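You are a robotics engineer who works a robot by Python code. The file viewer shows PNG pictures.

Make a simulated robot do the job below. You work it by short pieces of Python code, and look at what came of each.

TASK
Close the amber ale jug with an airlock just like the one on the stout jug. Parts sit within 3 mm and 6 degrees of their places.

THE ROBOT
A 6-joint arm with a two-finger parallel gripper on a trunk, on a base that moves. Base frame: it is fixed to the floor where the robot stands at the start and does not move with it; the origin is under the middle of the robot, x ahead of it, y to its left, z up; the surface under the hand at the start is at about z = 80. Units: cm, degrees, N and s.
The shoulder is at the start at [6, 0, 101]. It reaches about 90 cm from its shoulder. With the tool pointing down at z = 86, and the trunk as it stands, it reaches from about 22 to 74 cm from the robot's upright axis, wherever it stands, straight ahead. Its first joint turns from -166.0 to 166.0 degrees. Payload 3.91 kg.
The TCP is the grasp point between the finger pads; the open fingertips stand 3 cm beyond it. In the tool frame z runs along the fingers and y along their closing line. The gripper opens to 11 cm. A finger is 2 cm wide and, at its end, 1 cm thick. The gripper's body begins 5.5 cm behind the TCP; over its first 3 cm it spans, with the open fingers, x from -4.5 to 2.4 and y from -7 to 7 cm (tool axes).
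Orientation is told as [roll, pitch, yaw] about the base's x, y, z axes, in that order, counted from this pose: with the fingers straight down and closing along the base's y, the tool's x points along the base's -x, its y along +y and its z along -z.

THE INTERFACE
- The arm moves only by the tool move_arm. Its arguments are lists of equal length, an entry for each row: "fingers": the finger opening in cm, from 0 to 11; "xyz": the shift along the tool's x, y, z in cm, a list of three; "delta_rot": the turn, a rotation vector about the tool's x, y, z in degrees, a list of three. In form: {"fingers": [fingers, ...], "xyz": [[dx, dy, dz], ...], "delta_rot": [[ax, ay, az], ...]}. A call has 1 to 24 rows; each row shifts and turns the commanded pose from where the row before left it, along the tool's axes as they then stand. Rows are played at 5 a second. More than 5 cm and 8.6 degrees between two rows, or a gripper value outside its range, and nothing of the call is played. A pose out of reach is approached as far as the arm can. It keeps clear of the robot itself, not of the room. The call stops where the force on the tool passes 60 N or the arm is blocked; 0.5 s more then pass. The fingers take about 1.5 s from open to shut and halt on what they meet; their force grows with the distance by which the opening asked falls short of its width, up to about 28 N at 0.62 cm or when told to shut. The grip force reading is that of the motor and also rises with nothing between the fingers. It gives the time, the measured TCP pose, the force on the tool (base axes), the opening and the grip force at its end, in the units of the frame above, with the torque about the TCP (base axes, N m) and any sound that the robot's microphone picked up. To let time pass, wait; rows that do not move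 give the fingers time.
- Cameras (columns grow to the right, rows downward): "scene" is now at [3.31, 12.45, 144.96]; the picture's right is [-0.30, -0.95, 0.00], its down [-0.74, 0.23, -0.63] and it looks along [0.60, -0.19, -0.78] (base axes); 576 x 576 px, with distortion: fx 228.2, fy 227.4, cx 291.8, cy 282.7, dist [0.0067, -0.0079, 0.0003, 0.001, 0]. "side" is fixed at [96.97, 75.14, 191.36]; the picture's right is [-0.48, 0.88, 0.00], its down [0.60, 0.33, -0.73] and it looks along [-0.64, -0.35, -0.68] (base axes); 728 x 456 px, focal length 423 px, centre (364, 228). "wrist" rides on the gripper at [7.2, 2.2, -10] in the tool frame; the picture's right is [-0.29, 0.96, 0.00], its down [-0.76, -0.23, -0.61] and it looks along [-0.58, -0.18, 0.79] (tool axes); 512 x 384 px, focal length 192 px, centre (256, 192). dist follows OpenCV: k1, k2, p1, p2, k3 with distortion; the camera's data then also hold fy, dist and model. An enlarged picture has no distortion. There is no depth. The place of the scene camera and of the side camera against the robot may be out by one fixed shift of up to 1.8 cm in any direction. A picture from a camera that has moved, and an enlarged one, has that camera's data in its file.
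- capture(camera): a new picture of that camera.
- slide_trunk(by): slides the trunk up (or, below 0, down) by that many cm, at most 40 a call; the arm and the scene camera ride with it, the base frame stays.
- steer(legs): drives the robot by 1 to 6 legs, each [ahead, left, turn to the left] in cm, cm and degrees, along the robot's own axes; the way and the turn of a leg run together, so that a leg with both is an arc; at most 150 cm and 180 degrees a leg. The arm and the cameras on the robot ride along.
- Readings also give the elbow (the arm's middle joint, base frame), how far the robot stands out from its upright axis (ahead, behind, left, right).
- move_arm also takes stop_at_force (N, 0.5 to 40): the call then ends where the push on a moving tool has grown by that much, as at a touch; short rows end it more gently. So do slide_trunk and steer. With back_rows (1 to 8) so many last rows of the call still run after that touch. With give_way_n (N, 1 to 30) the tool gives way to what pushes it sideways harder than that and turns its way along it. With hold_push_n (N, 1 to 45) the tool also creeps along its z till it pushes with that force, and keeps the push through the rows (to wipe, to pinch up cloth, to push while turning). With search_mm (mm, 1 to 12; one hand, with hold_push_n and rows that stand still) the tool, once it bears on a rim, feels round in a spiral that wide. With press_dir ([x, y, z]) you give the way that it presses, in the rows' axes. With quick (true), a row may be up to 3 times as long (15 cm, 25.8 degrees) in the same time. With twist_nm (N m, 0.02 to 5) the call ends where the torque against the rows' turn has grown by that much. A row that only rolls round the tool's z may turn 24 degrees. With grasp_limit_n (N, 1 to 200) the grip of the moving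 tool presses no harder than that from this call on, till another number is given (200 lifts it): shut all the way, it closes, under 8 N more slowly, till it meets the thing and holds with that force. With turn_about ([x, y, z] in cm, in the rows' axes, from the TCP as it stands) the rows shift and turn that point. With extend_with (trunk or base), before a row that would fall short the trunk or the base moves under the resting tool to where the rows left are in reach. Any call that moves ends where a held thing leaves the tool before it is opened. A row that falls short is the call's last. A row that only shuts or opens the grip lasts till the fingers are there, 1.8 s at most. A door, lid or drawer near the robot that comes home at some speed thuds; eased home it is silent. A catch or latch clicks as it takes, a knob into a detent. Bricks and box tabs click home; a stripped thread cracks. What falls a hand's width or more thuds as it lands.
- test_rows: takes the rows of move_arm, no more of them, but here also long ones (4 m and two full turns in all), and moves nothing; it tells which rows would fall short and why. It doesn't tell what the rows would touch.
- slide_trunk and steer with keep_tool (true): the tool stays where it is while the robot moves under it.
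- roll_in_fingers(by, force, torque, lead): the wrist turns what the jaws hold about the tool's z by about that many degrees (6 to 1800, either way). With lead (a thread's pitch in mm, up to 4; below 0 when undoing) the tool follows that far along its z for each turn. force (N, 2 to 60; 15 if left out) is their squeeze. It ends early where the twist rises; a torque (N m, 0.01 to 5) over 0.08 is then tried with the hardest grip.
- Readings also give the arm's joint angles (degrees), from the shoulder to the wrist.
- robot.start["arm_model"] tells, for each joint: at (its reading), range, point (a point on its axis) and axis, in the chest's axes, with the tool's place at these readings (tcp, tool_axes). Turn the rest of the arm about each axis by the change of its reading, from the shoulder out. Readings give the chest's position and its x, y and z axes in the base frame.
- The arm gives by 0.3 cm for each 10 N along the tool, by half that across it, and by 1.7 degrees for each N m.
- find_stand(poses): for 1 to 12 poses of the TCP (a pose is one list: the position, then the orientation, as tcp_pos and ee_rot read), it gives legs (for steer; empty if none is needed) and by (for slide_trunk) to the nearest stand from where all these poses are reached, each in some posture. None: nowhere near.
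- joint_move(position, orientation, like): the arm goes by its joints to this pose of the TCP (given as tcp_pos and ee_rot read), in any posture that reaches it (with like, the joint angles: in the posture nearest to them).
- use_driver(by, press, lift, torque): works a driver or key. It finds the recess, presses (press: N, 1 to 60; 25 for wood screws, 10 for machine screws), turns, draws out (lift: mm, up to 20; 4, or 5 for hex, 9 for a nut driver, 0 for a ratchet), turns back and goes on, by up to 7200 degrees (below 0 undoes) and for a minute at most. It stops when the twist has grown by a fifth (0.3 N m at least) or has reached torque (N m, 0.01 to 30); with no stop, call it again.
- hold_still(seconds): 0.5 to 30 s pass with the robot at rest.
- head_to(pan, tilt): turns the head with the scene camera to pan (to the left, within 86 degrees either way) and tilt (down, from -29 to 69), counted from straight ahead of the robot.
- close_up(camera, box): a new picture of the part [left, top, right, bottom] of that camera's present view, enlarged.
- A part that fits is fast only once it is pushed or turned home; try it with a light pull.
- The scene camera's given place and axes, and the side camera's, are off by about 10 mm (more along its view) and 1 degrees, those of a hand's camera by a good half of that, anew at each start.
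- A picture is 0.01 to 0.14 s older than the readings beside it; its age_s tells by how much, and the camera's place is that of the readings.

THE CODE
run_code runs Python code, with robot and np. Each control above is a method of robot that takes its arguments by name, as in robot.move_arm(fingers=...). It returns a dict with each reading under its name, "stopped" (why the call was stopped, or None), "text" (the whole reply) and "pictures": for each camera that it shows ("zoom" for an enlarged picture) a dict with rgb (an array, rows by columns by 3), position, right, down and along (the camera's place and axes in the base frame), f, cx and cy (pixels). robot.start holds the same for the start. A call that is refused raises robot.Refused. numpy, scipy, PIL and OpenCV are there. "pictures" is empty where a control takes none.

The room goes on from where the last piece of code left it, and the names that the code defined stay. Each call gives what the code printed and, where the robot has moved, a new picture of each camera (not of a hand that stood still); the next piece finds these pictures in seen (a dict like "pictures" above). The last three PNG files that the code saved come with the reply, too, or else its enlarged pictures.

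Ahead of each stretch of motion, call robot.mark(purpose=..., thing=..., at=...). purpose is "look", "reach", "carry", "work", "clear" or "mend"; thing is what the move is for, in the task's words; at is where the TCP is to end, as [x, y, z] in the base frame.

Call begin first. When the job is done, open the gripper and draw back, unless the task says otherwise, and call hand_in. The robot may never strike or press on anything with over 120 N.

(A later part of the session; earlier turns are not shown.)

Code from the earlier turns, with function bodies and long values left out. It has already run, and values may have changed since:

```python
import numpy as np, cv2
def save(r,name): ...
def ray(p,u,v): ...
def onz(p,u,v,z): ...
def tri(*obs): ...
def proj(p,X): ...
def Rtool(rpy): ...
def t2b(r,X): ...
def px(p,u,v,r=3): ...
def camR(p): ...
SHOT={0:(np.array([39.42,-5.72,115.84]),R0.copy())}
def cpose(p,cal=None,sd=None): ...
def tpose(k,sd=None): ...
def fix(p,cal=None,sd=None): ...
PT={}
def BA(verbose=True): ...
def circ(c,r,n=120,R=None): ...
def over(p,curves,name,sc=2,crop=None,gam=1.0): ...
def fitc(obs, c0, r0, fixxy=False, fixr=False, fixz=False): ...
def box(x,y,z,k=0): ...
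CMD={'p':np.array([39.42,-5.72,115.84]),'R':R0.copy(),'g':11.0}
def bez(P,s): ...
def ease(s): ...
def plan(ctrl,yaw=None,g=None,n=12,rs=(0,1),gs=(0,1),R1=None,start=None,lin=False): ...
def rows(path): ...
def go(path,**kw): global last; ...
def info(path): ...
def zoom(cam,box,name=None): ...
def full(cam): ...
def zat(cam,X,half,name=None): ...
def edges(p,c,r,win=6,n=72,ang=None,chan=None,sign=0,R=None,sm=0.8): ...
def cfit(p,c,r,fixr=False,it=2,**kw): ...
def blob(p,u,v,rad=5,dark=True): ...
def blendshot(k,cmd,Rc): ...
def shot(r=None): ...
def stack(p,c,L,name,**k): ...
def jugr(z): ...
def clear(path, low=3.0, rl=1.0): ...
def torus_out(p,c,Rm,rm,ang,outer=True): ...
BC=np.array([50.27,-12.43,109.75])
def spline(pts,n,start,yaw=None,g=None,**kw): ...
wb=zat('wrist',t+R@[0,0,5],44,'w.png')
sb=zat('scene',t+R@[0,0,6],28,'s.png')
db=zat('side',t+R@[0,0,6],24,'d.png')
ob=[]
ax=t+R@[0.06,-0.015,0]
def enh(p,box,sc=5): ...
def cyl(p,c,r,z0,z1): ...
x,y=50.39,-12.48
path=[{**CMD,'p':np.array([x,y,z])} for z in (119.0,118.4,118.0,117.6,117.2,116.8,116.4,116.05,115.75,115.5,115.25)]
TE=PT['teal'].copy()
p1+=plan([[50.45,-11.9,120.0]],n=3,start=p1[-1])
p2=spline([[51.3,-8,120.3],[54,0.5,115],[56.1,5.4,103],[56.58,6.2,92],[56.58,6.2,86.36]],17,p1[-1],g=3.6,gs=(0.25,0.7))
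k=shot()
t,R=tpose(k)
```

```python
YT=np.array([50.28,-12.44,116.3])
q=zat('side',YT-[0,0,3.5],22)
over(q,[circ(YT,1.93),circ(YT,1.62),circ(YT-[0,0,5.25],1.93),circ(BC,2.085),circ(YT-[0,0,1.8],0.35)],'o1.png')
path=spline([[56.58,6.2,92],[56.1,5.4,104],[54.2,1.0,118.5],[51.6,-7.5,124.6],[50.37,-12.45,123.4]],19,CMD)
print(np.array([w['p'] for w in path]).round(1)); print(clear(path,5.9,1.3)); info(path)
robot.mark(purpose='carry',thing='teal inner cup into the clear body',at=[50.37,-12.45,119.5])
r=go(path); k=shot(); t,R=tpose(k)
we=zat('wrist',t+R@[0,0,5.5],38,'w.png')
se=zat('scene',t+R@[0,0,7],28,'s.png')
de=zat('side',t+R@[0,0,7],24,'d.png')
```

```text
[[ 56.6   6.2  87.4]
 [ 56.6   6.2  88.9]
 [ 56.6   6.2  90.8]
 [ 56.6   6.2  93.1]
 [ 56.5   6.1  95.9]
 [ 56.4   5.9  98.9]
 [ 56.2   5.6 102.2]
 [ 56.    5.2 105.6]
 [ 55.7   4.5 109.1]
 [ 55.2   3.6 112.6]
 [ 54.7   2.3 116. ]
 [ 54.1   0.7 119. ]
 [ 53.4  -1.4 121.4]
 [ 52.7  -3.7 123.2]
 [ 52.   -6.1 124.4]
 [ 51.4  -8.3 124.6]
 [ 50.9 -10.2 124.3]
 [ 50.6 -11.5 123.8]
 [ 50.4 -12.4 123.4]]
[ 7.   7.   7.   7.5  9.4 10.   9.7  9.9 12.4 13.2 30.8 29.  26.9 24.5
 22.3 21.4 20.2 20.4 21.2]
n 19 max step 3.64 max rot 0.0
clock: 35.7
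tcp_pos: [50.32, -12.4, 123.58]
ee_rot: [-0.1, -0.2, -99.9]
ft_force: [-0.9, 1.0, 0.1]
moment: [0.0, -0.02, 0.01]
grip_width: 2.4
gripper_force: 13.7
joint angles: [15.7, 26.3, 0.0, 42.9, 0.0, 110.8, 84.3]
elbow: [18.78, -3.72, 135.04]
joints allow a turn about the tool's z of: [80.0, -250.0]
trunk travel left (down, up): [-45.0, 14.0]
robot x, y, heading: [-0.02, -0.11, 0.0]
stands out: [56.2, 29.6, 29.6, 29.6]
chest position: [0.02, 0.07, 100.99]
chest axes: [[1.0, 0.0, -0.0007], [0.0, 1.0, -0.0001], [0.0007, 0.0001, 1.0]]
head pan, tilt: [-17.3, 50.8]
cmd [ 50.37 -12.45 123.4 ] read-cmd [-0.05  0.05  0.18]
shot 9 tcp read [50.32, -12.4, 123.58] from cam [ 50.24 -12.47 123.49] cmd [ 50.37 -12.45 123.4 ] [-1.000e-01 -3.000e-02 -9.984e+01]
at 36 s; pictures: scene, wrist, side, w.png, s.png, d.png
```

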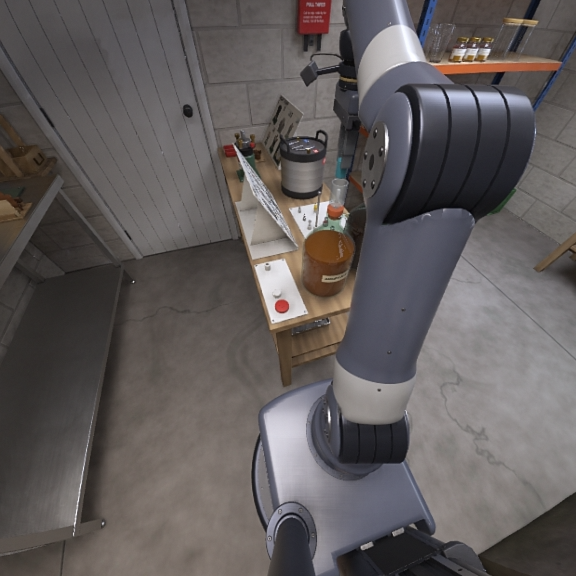

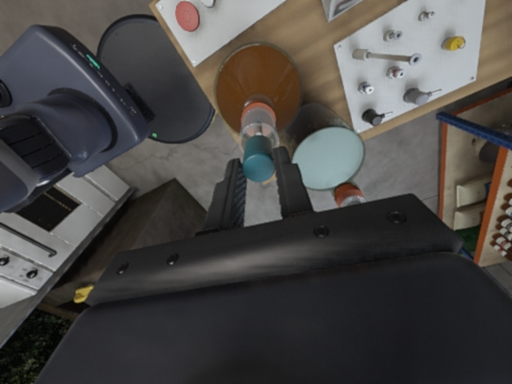

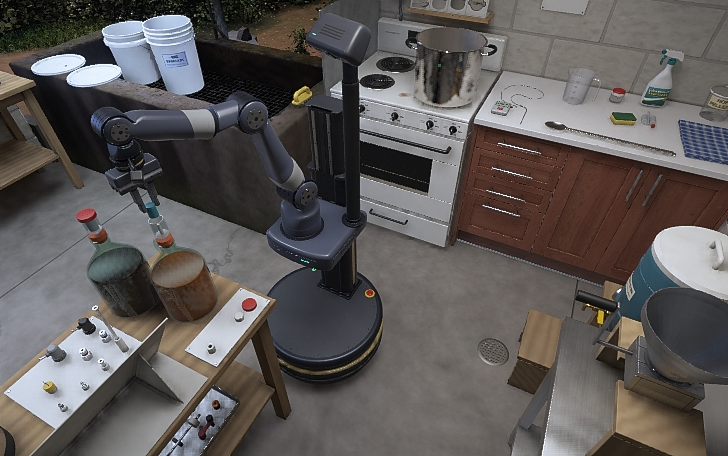

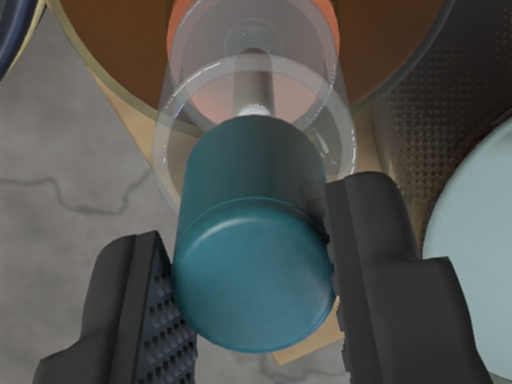

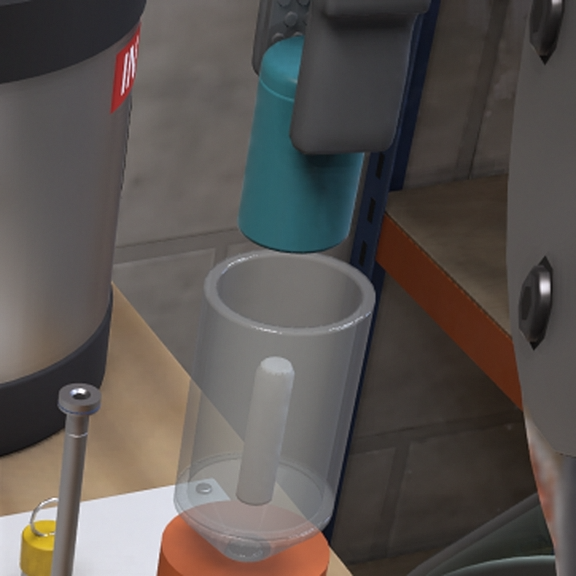

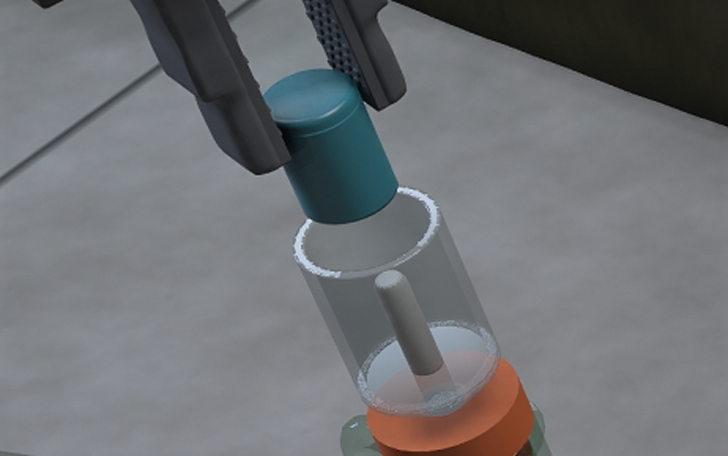

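```python
t,R=tpose(9); print(t)
def facing(p,c,w=85): 
    a0=np.degrees(np.arctan2(*(fix(p)['position']-c)[[1,0]])); return a0+np.linspace(-w,w,40)
FB=t+R@[0.03,-0.02,5.85]
ob=[]
for p in (we,de,se):
    c,r_,e,E=cfit(p,FB,1.22,win=8,ang=facing(p,FB,75),fixr=True); print('float bottom',p['cam'],c.round(3),round(e,4)); ob.append((fix(p),*proj(fix(p),c)))
FBm=tri(*ob); print(FBm)
ob=[]
for p in (we,de,se):
    c,r_,e,E=cfit(p,YT,1.93,win=5,ang=facing(p,YT,110)); print('rim',p['cam'],c.round(3),round(r_,3),round(e,4)); ob.append((fix(p),*proj(fix(p),c)))
print(tri(*ob))
for p,nm in ((we,'o1.png'),(se,'o2.png'),(de,'o3.png')):
    over(p,[circ(YT,1.93,240),circ(YT,1.62,240),circ(FB,1.22),circ(FB+[0,0,3.5],1.22),circ(YT-[0,0,1.8],0.35,40),circ(YT-[0,0,5.25],1.93,240)],nm)
```

```text
[ 50.32597954 -12.44240054 123.4668362 ]
float bottom wrist [ 50.326 -12.365 117.617] 0.004
float bottom side [ 50.166 -12.563 117.617] 0.007
float bottom scene [ 50.698 -12.507 117.617] 0.0054
(array([ 50.33, -12.29, 117.83]), [0.04, 0.03, 0.02])
rim wrist [ 50.291 -12.449 116.3  ] 1.91 0.0075
rim side [ 50.256 -12.46  116.3  ] 1.859 0.0178
rim scene [ 50.343 -12.51  116.3  ] 1.947 0.0083
(array([ 50.28, -12.45, 116.32]), [0.02, 0.02, 0.03])
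at 36 s; pictures: o1.png, o2.png, o3.png
```

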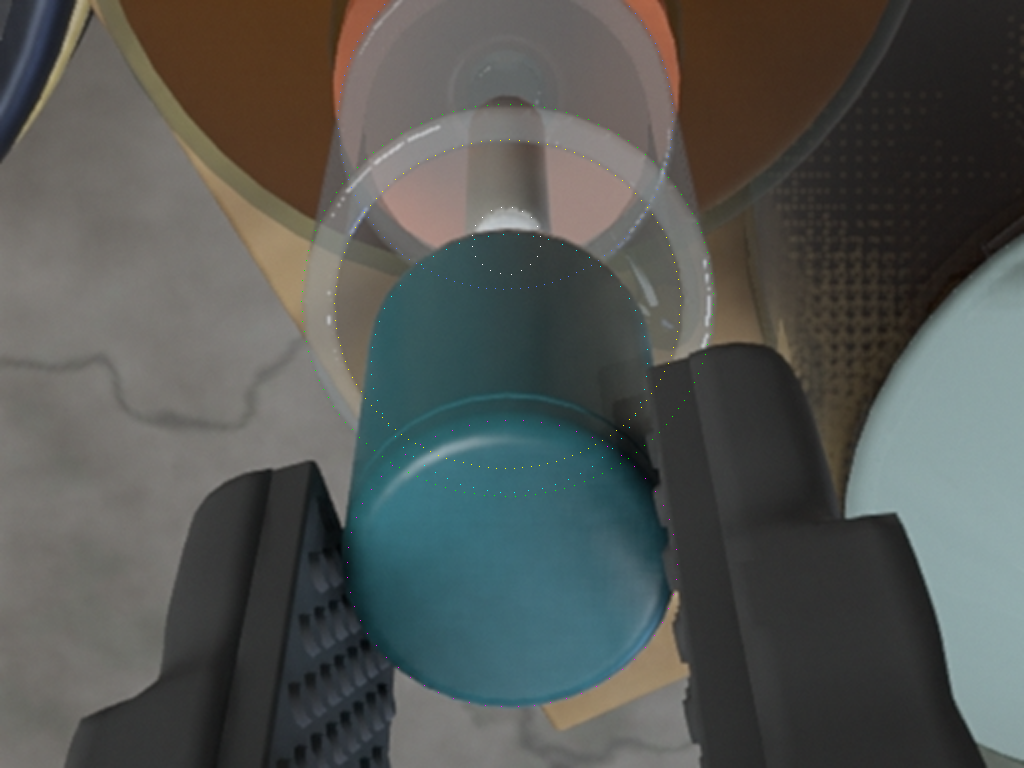

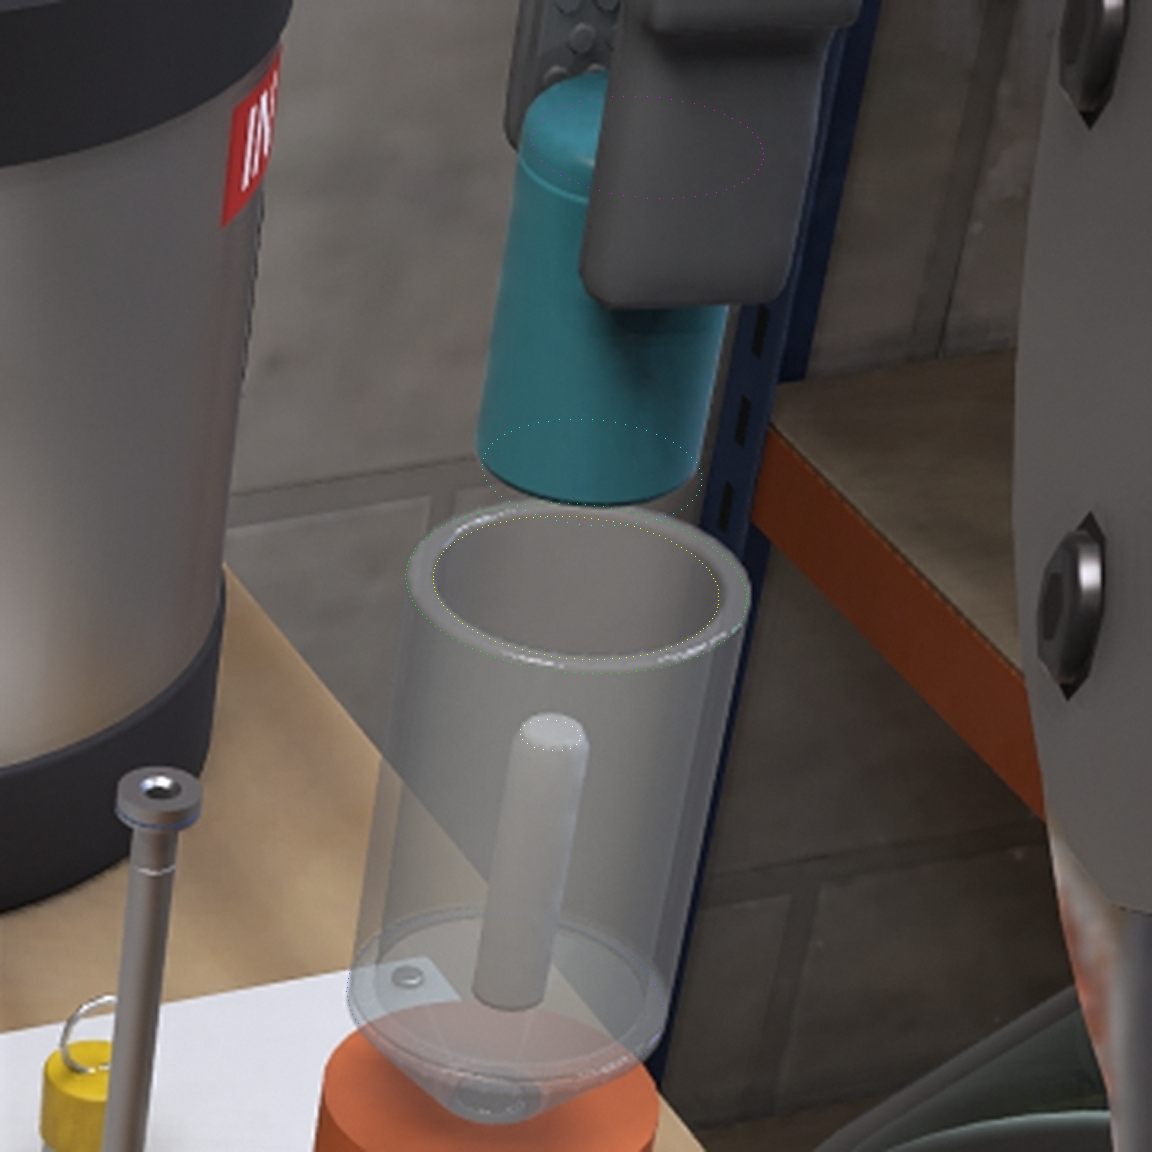

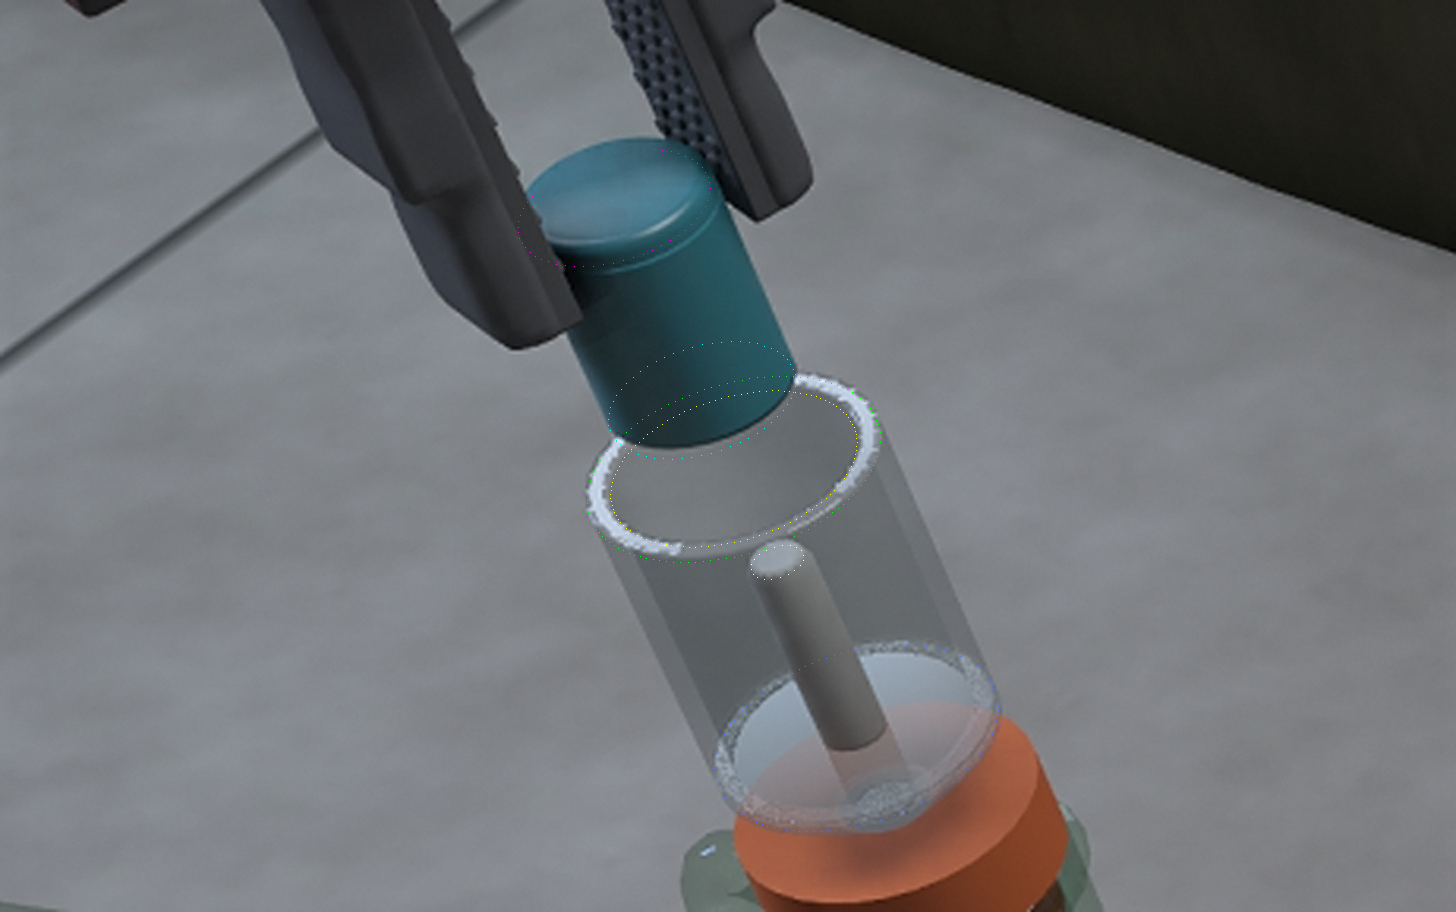

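```python
x,y=50.33,-12.60
path=[{**CMD,'p':np.array([x,y,z])} for z in (122.8,122.2,121.6,121.0,120.5,120.0,119.6,119.35)]
robot.mark(purpose='carry',thing='teal inner cup into the clear body',at=[x,y,119.35])
r=go(path,stop_at_force=4); k=shot(); t,R=tpose(k)
wf=zat('wrist',t+R@[0,0,4],38)
sf=zat('scene',t+R@[0,0,5],28)
df=zat('side',t+R@[0,0,5],24)
FB=np.array([50.28,-12.45,113.78])
for p,nm in ((wf,'o1.png'),(sf,'o2.png'),(df,'o3.png')):
    over(p,[circ(YT,1.93,240),circ(YT,1.62,240),circ(FB,1.22),circ(FB+[0,0,3.15],1.22)],nm)
```

```text
clock: 37.8
tcp_pos: [50.35, -12.53, 119.51]
ee_rot: [-0.1, -0.2, -100.0]
ft_force: [-0.8, -0.8, 3.6]
moment: [-0.01, 0.06, -0.01]
grip_width: 2.4
gripper_force: 13.5
joint angles: [15.8, 24.8, 0.0, 51.9, -0.1, 103.3, 84.1]
elbow: [18.44, -3.23, 135.27]
joints allow a turn about the tool's z of: [80.0, -250.0]
trunk travel left (down, up): [-45.0, 14.0]
robot x, y, heading: [-0.02, -0.11, 0.0]
stands out: [56.2, 29.6, 29.6, 29.6]
chest position: [-0.0, 0.08, 101.0]
chest axes: [[1.0, 0.0, -0.0004], [0.0, 1.0, -0.0002], [0.0004, 0.0002, 1.0]]
head pan, tilt: [-17.3, 50.8]
cmd [ 50.33 -12.6  119.35] read-cmd [0.02 0.07 0.16]
shot 10 tcp read [50.35, -12.53, 119.51] from cam [ 50.2  -12.68 119.42] cmd [ 50.33 -12.6  119.35] [-1.000e-01 -2.000e-02 -9.987e+01]
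at 38 s; pictures: scene, wrist, side, o1.png, o2.png, o3.png
```

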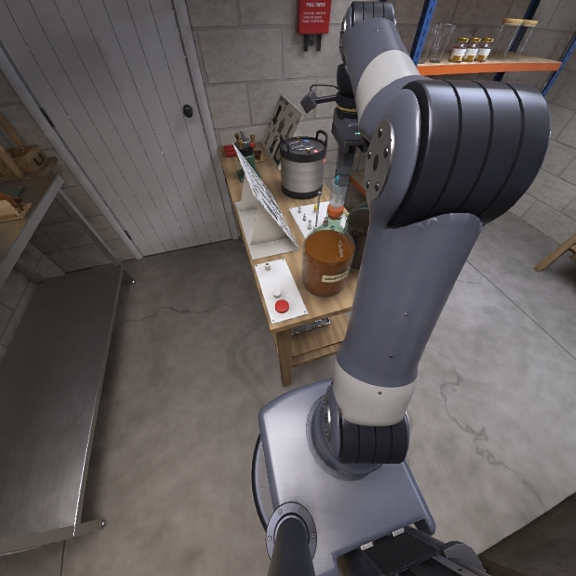

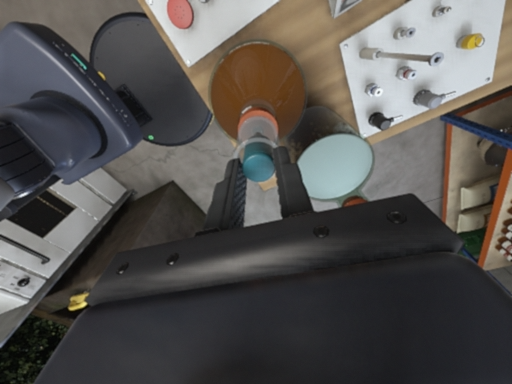

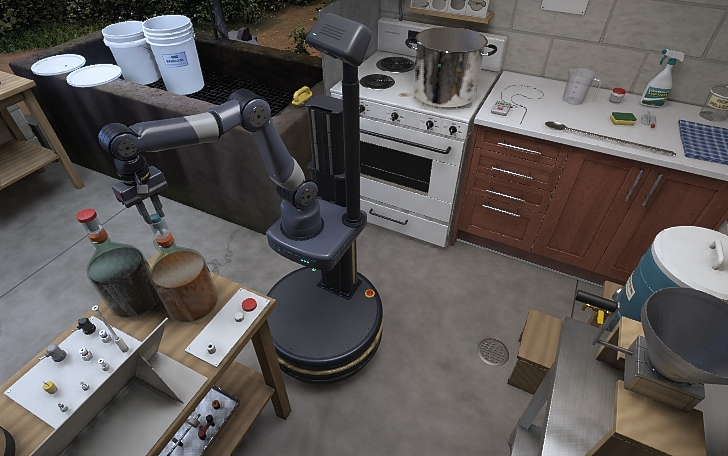

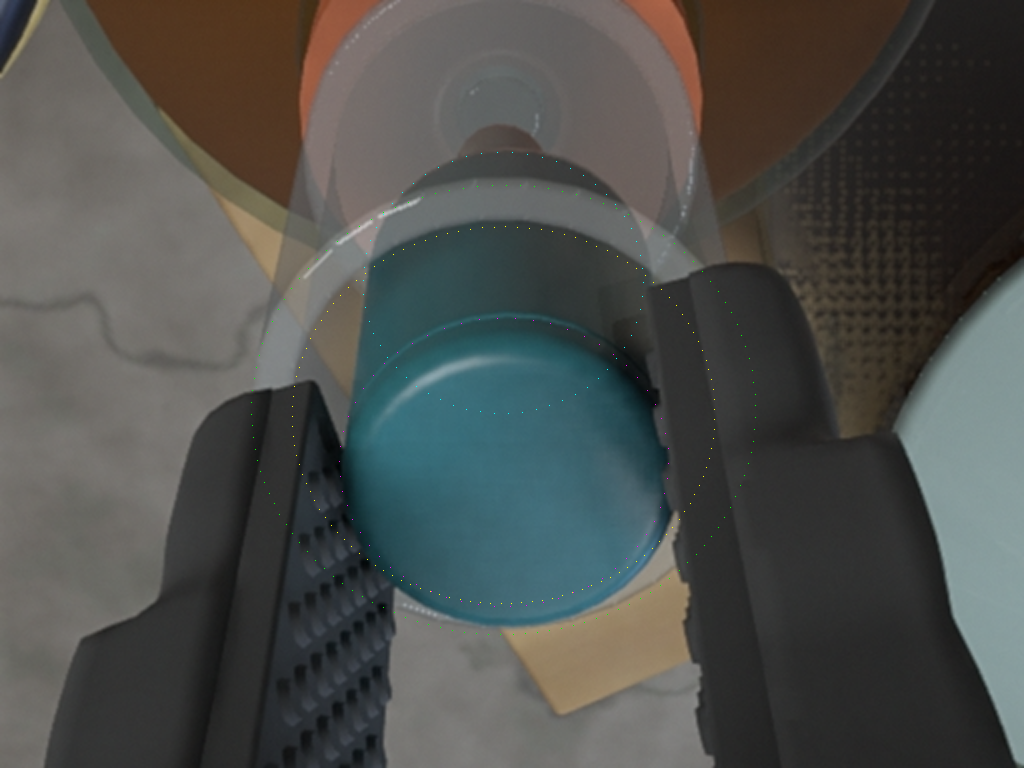

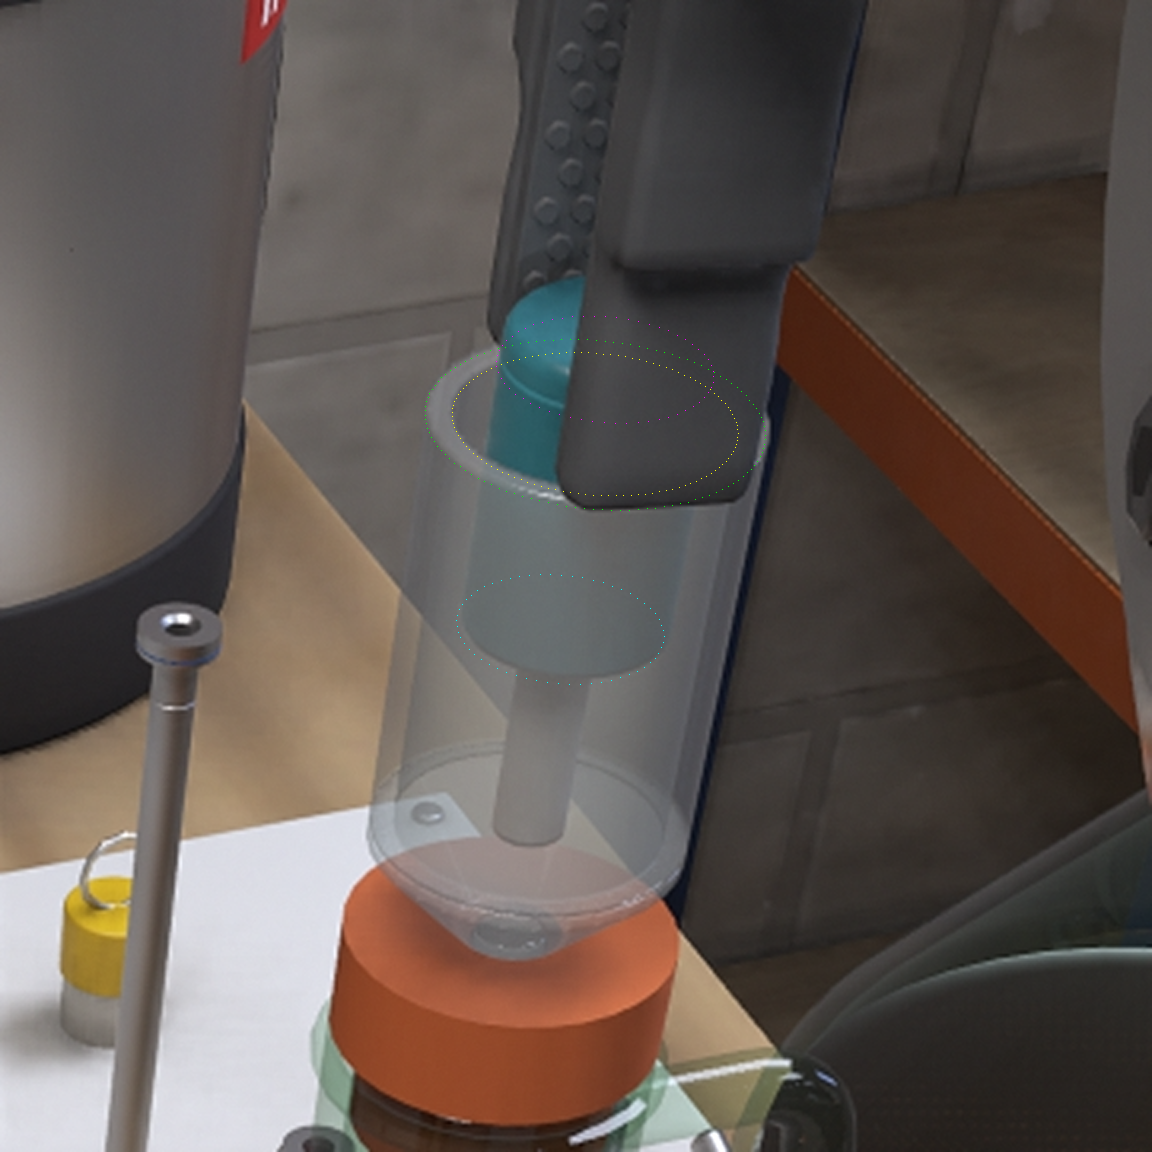

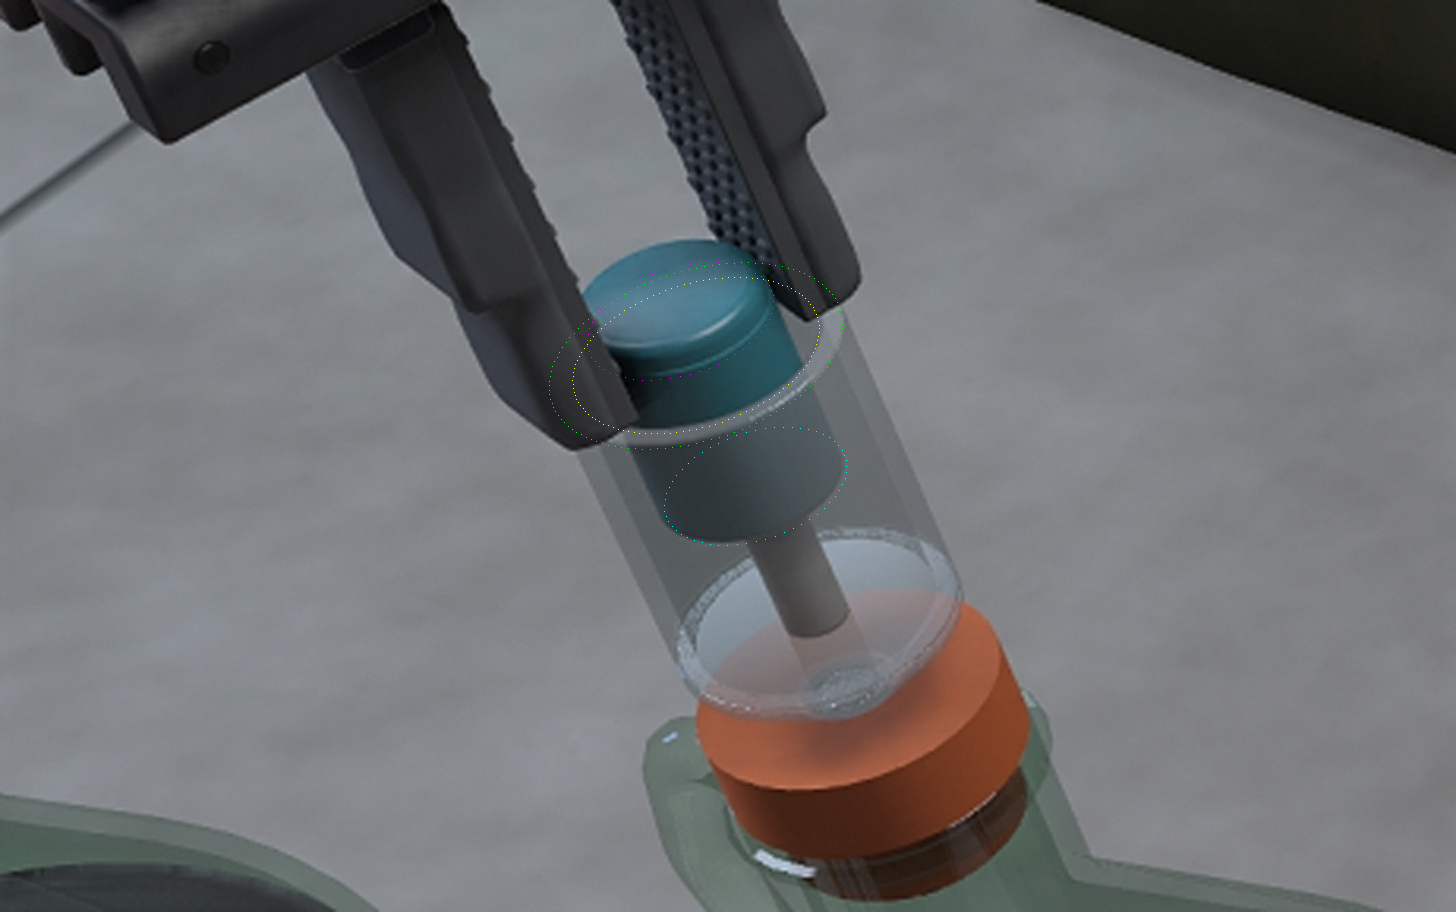

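```python
P=np.array([50.33,-12.60,119.6])
p1=[{**CMD,'p':P},{**CMD,'p':P,'g':2.7},{**CMD,'p':P,'g':3.3},{**CMD,'p':P,'g':3.6}]
p1+=plan([[50.3,-12.3,121.6]],n=2,start=p1[-1],g=4.0)
robot.mark(purpose='clear',thing='teal inner cup in the clear body',at=[50.3,-12.3,121.6])
r=go(p1); k=shot(); t,R=tpose(k)
wg=zat('wrist',YT-[0,0,2.5],34)
sg=zat('scene',YT-[0,0,3],24)
dg=zat('side',YT-[0,0,3],22)
FB=np.array([50.28,-12.45,111.38])
for p,nm in ((wg,'o1.png'),(sg,'o2.png'),(dg,'o3.png')):
    over(p,[circ(YT,1.93,240),circ(YT,1.62,240),circ(FB,1.22),circ(FB+[0,0,3.4],1.22)],nm)
```

```text
clock: 39.9
tcp_pos: [50.27, -12.2, 121.7]
ee_rot: [-0.2, -0.3, -100.0]
ft_force: [-0.1, 0.5, 0.5]
moment: [-0.01, -0.01, 0.01]
grip_width: 3.96
gripper_force: 0.0
joint angles: [15.4, 25.4, 0.0, 47.5, -0.2, 107.3, 84.5]
elbow: [18.52, -3.2, 135.25]
joints allow a turn about the tool's z of: [80.0, -250.0]
trunk travel left (down, up): [-45.0, 14.0]
robot x, y, heading: [-0.02, -0.11, 0.0]
stands out: [56.2, 29.6, 29.6, 29.6]
chest position: [0.02, 0.08, 100.99]
chest axes: [[1.0, 0.0, -0.0007], [0.0, 1.0, -0.0002], [0.0007, 0.0002, 1.0]]
head pan, tilt: [-17.3, 50.8]
cmd [ 50.3 -12.3 121.6] read-cmd [-0.03  0.1   0.1 ]
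shot 11 tcp read [50.27, -12.2, 121.7] from cam [ 50.31 -12.37 121.67] cmd [ 50.3 -12.3 121.6] [ -0.19  -0.2  -99.96]
at 40 s; pictures: scene, wrist, side, o1.png, o2.png, o3.png
```

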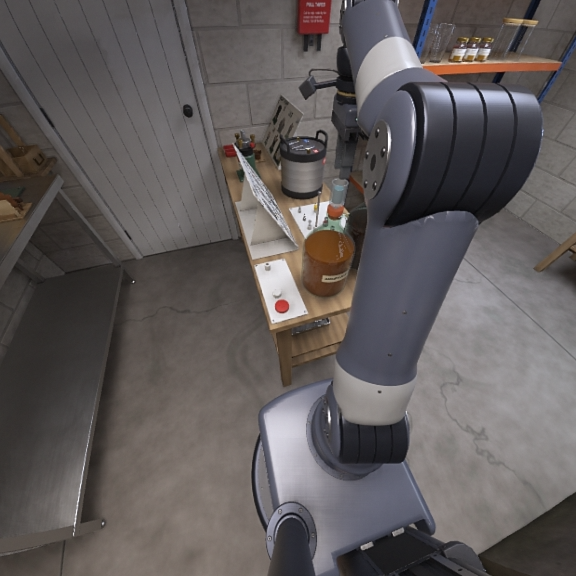

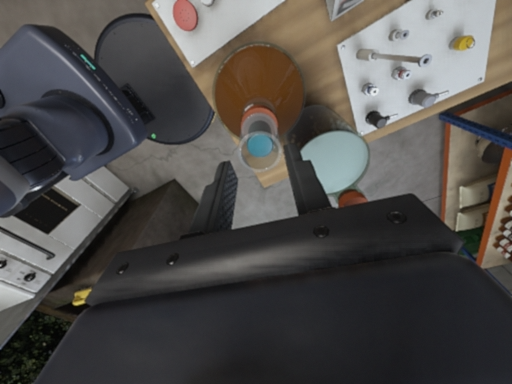

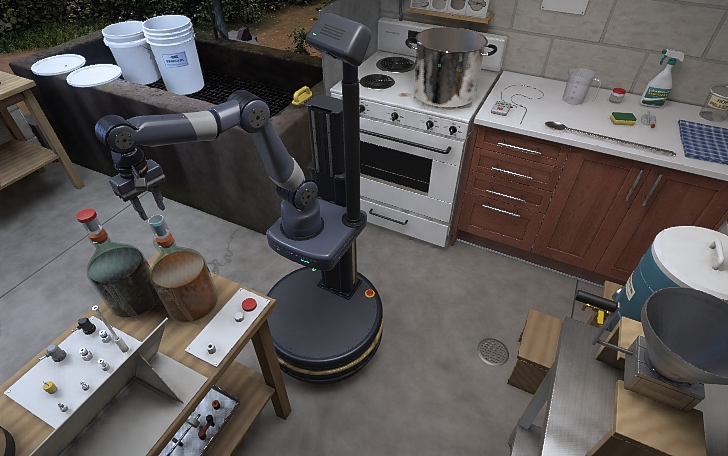

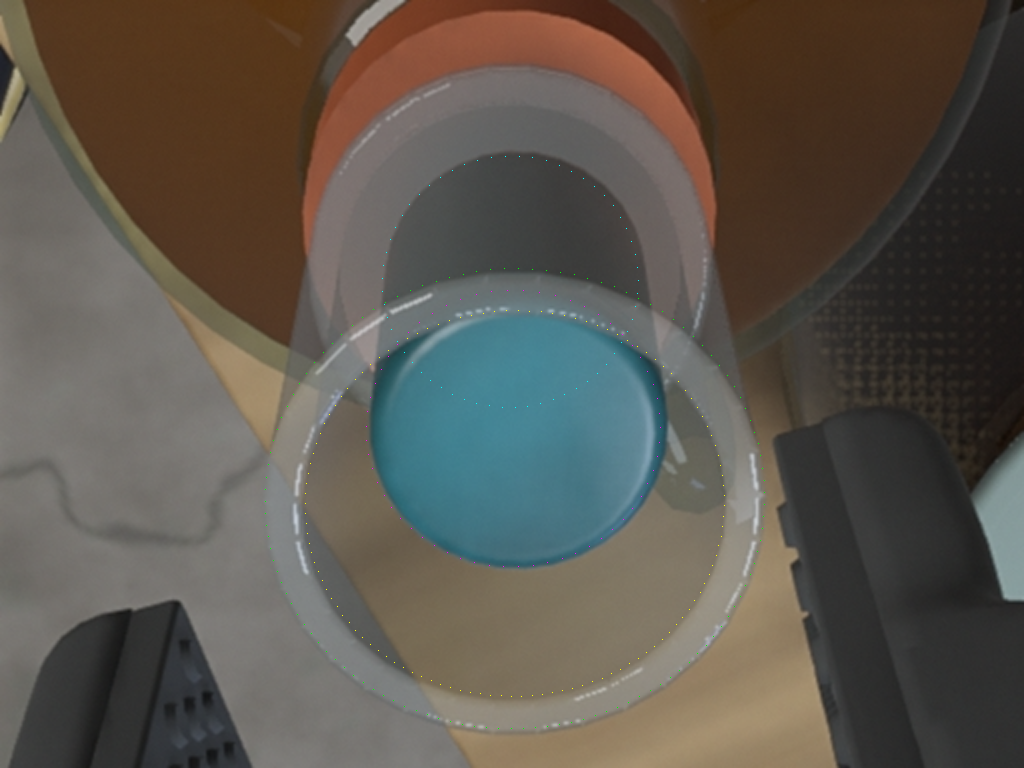

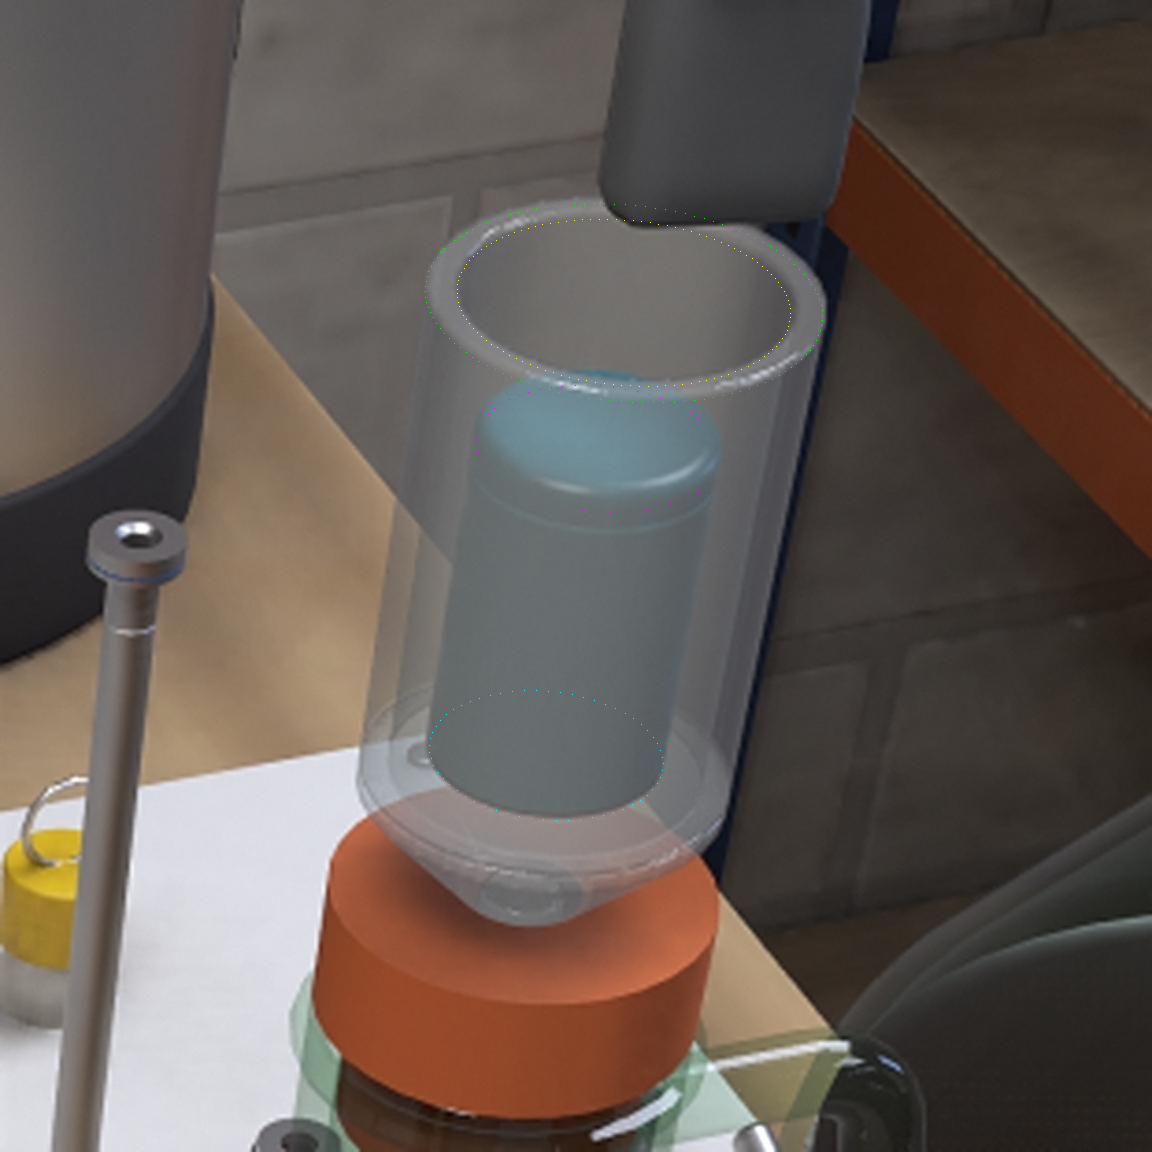

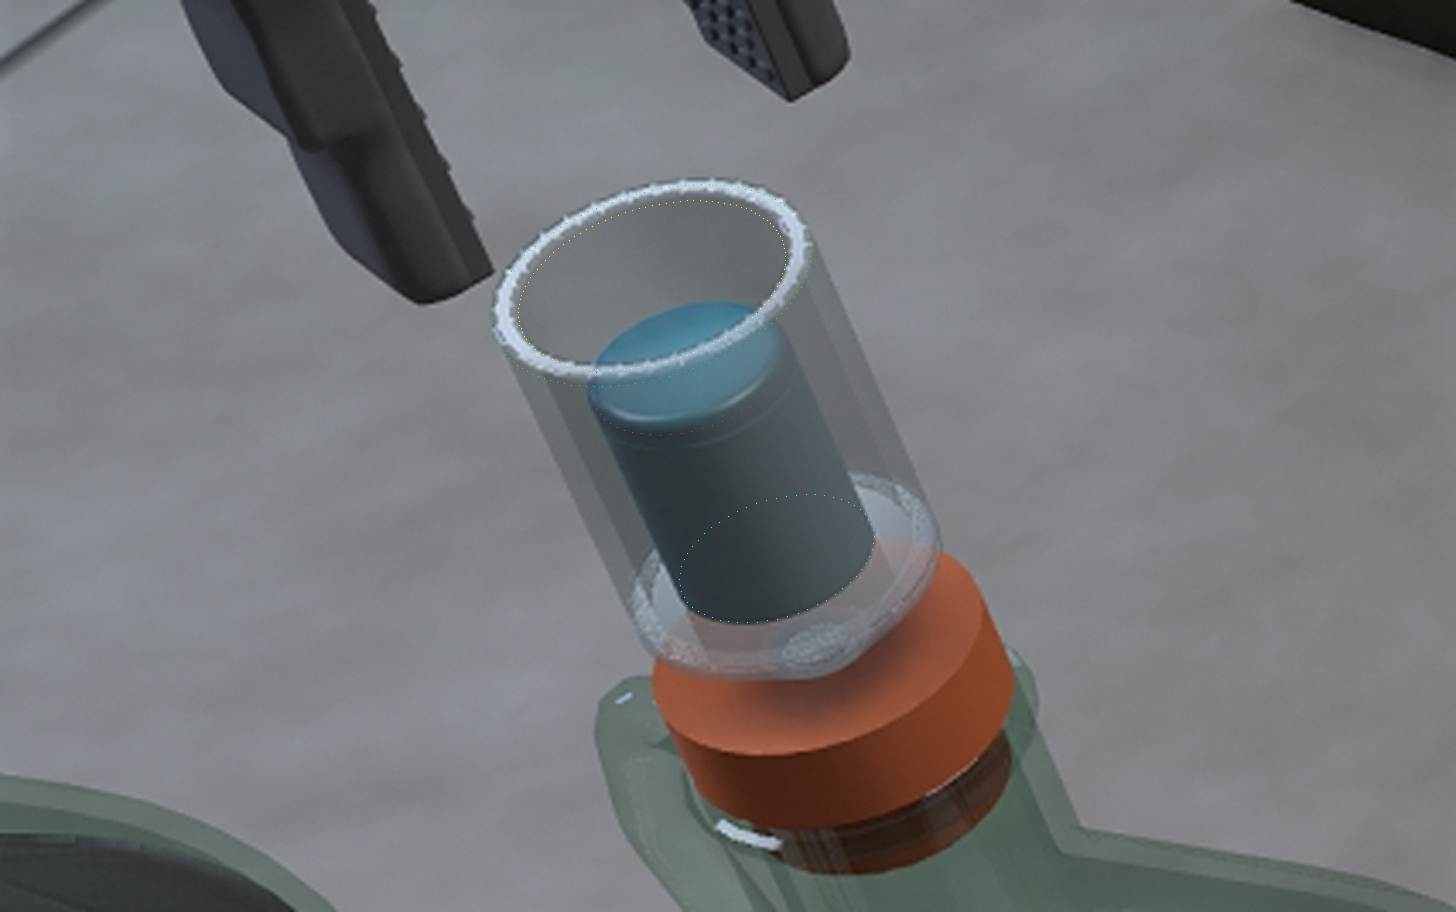

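```python
LD=PT['lid'].copy(); print(LD)
p2=spline([[49,-7,120.8],[45.5,1.0,112],[43.3,4.2,98],[42.88,4.58,89],[42.88,4.58,83.87]],18,CMD,yaw=-130,g=6.0,gs=(0.1,0.6),rs=(0.1,0.75))
p2.append({**p2[-1],'g':3.6})
print(np.array([w['p'] for w in p2]).round(1)); print(clear(p2)); info(p2)
print(robot.test_rows(**rows(p2))['text'])
robot.mark(purpose='reach',thing='red lid of the airlock',at=[42.88,4.58,83.87])
r=go(p2,grasp_limit_n=200); k=shot(); t,R=tpose(k)
wh=zat('wrist',t+R@[0,0,2.5],48,'w.png')
sh=zat('scene',t+R@[0,0,2],24,'s.png')
dh=zat('side',t+R@[0,0,2],22,'d.png')
```

```text
[42.87960308  4.59989881 81.76111064]
[[ 50.1 -11.3 121.6]
 [ 49.8  -9.8 121.4]
 [ 49.3  -7.9 121. ]
 [ 48.6  -5.7 120.3]
 [ 47.7  -3.6 118.7]
 [ 46.8  -1.6 116.4]
 [ 46.    0.2 113.7]
 [ 45.2   1.6 110.5]
 [ 44.5   2.6 107.1]
 [ 43.9   3.4 103.6]
 [ 43.5   4.  100.1]
 [ 43.2   4.3  96.8]
 [ 43.    4.5  93.7]
 [ 42.9   4.6  90.9]
 [ 42.9   4.6  88.4]
 [ 42.9   4.6  86.4]
 [ 42.9   4.6  84.9]
 [ 42.9   4.6  83.9]
 [ 42.9   4.6  83.9]]
[20.1 21.  20.4 22.2 24.6 26.7 28.2  9.1  9.1  6.4  5.6  5.8  4.9  4.6
  4.6  4.6  4.6  4.6  4.6]
n 19 max step 3.64 max rot 3.07
every row is in reach
clock: 44.5
tcp_pos: [42.8, 4.69, 84.0]
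ee_rot: [0.0, -0.3, -130.2]
ft_force: [-0.4, 0.1, -0.3]
moment: [0.0, 0.01, 0.0]
grip_width: 4.51
gripper_force: 25.1
joint angles: [-7.3, 35.0, 0.0, 106.2, -0.2, 39.0, 137.6]
elbow: [24.39, 2.4, 132.42]
joints allow a turn about the tool's z of: [30.0, -310.0]
trunk travel left (down, up): [-45.0, 14.0]
robot x, y, heading: [-0.02, -0.11, 0.0]
stands out: [51.7, 29.6, 29.6, 29.6]
chest position: [0.02, 0.12, 100.99]
chest axes: [[1.0, 0.0, -0.0007], [0.0, 1.0, -0.0006], [0.0007, 0.0006, 1.0]]
head pan, tilt: [-17.3, 50.8]
cmd [42.88  4.58 83.87] read-cmd [-0.08  0.11  0.13]
shot 12 tcp read [42.8, 4.69, 84.0] from cam [42.85  4.63 84.05] cmd [42.88  4.58 83.87] [ 4.0000e-02 -2.4000e-01 -1.3009e+02]
at 45 s; pictures: scene, wrist, side, w.png, s.png, d.png
```

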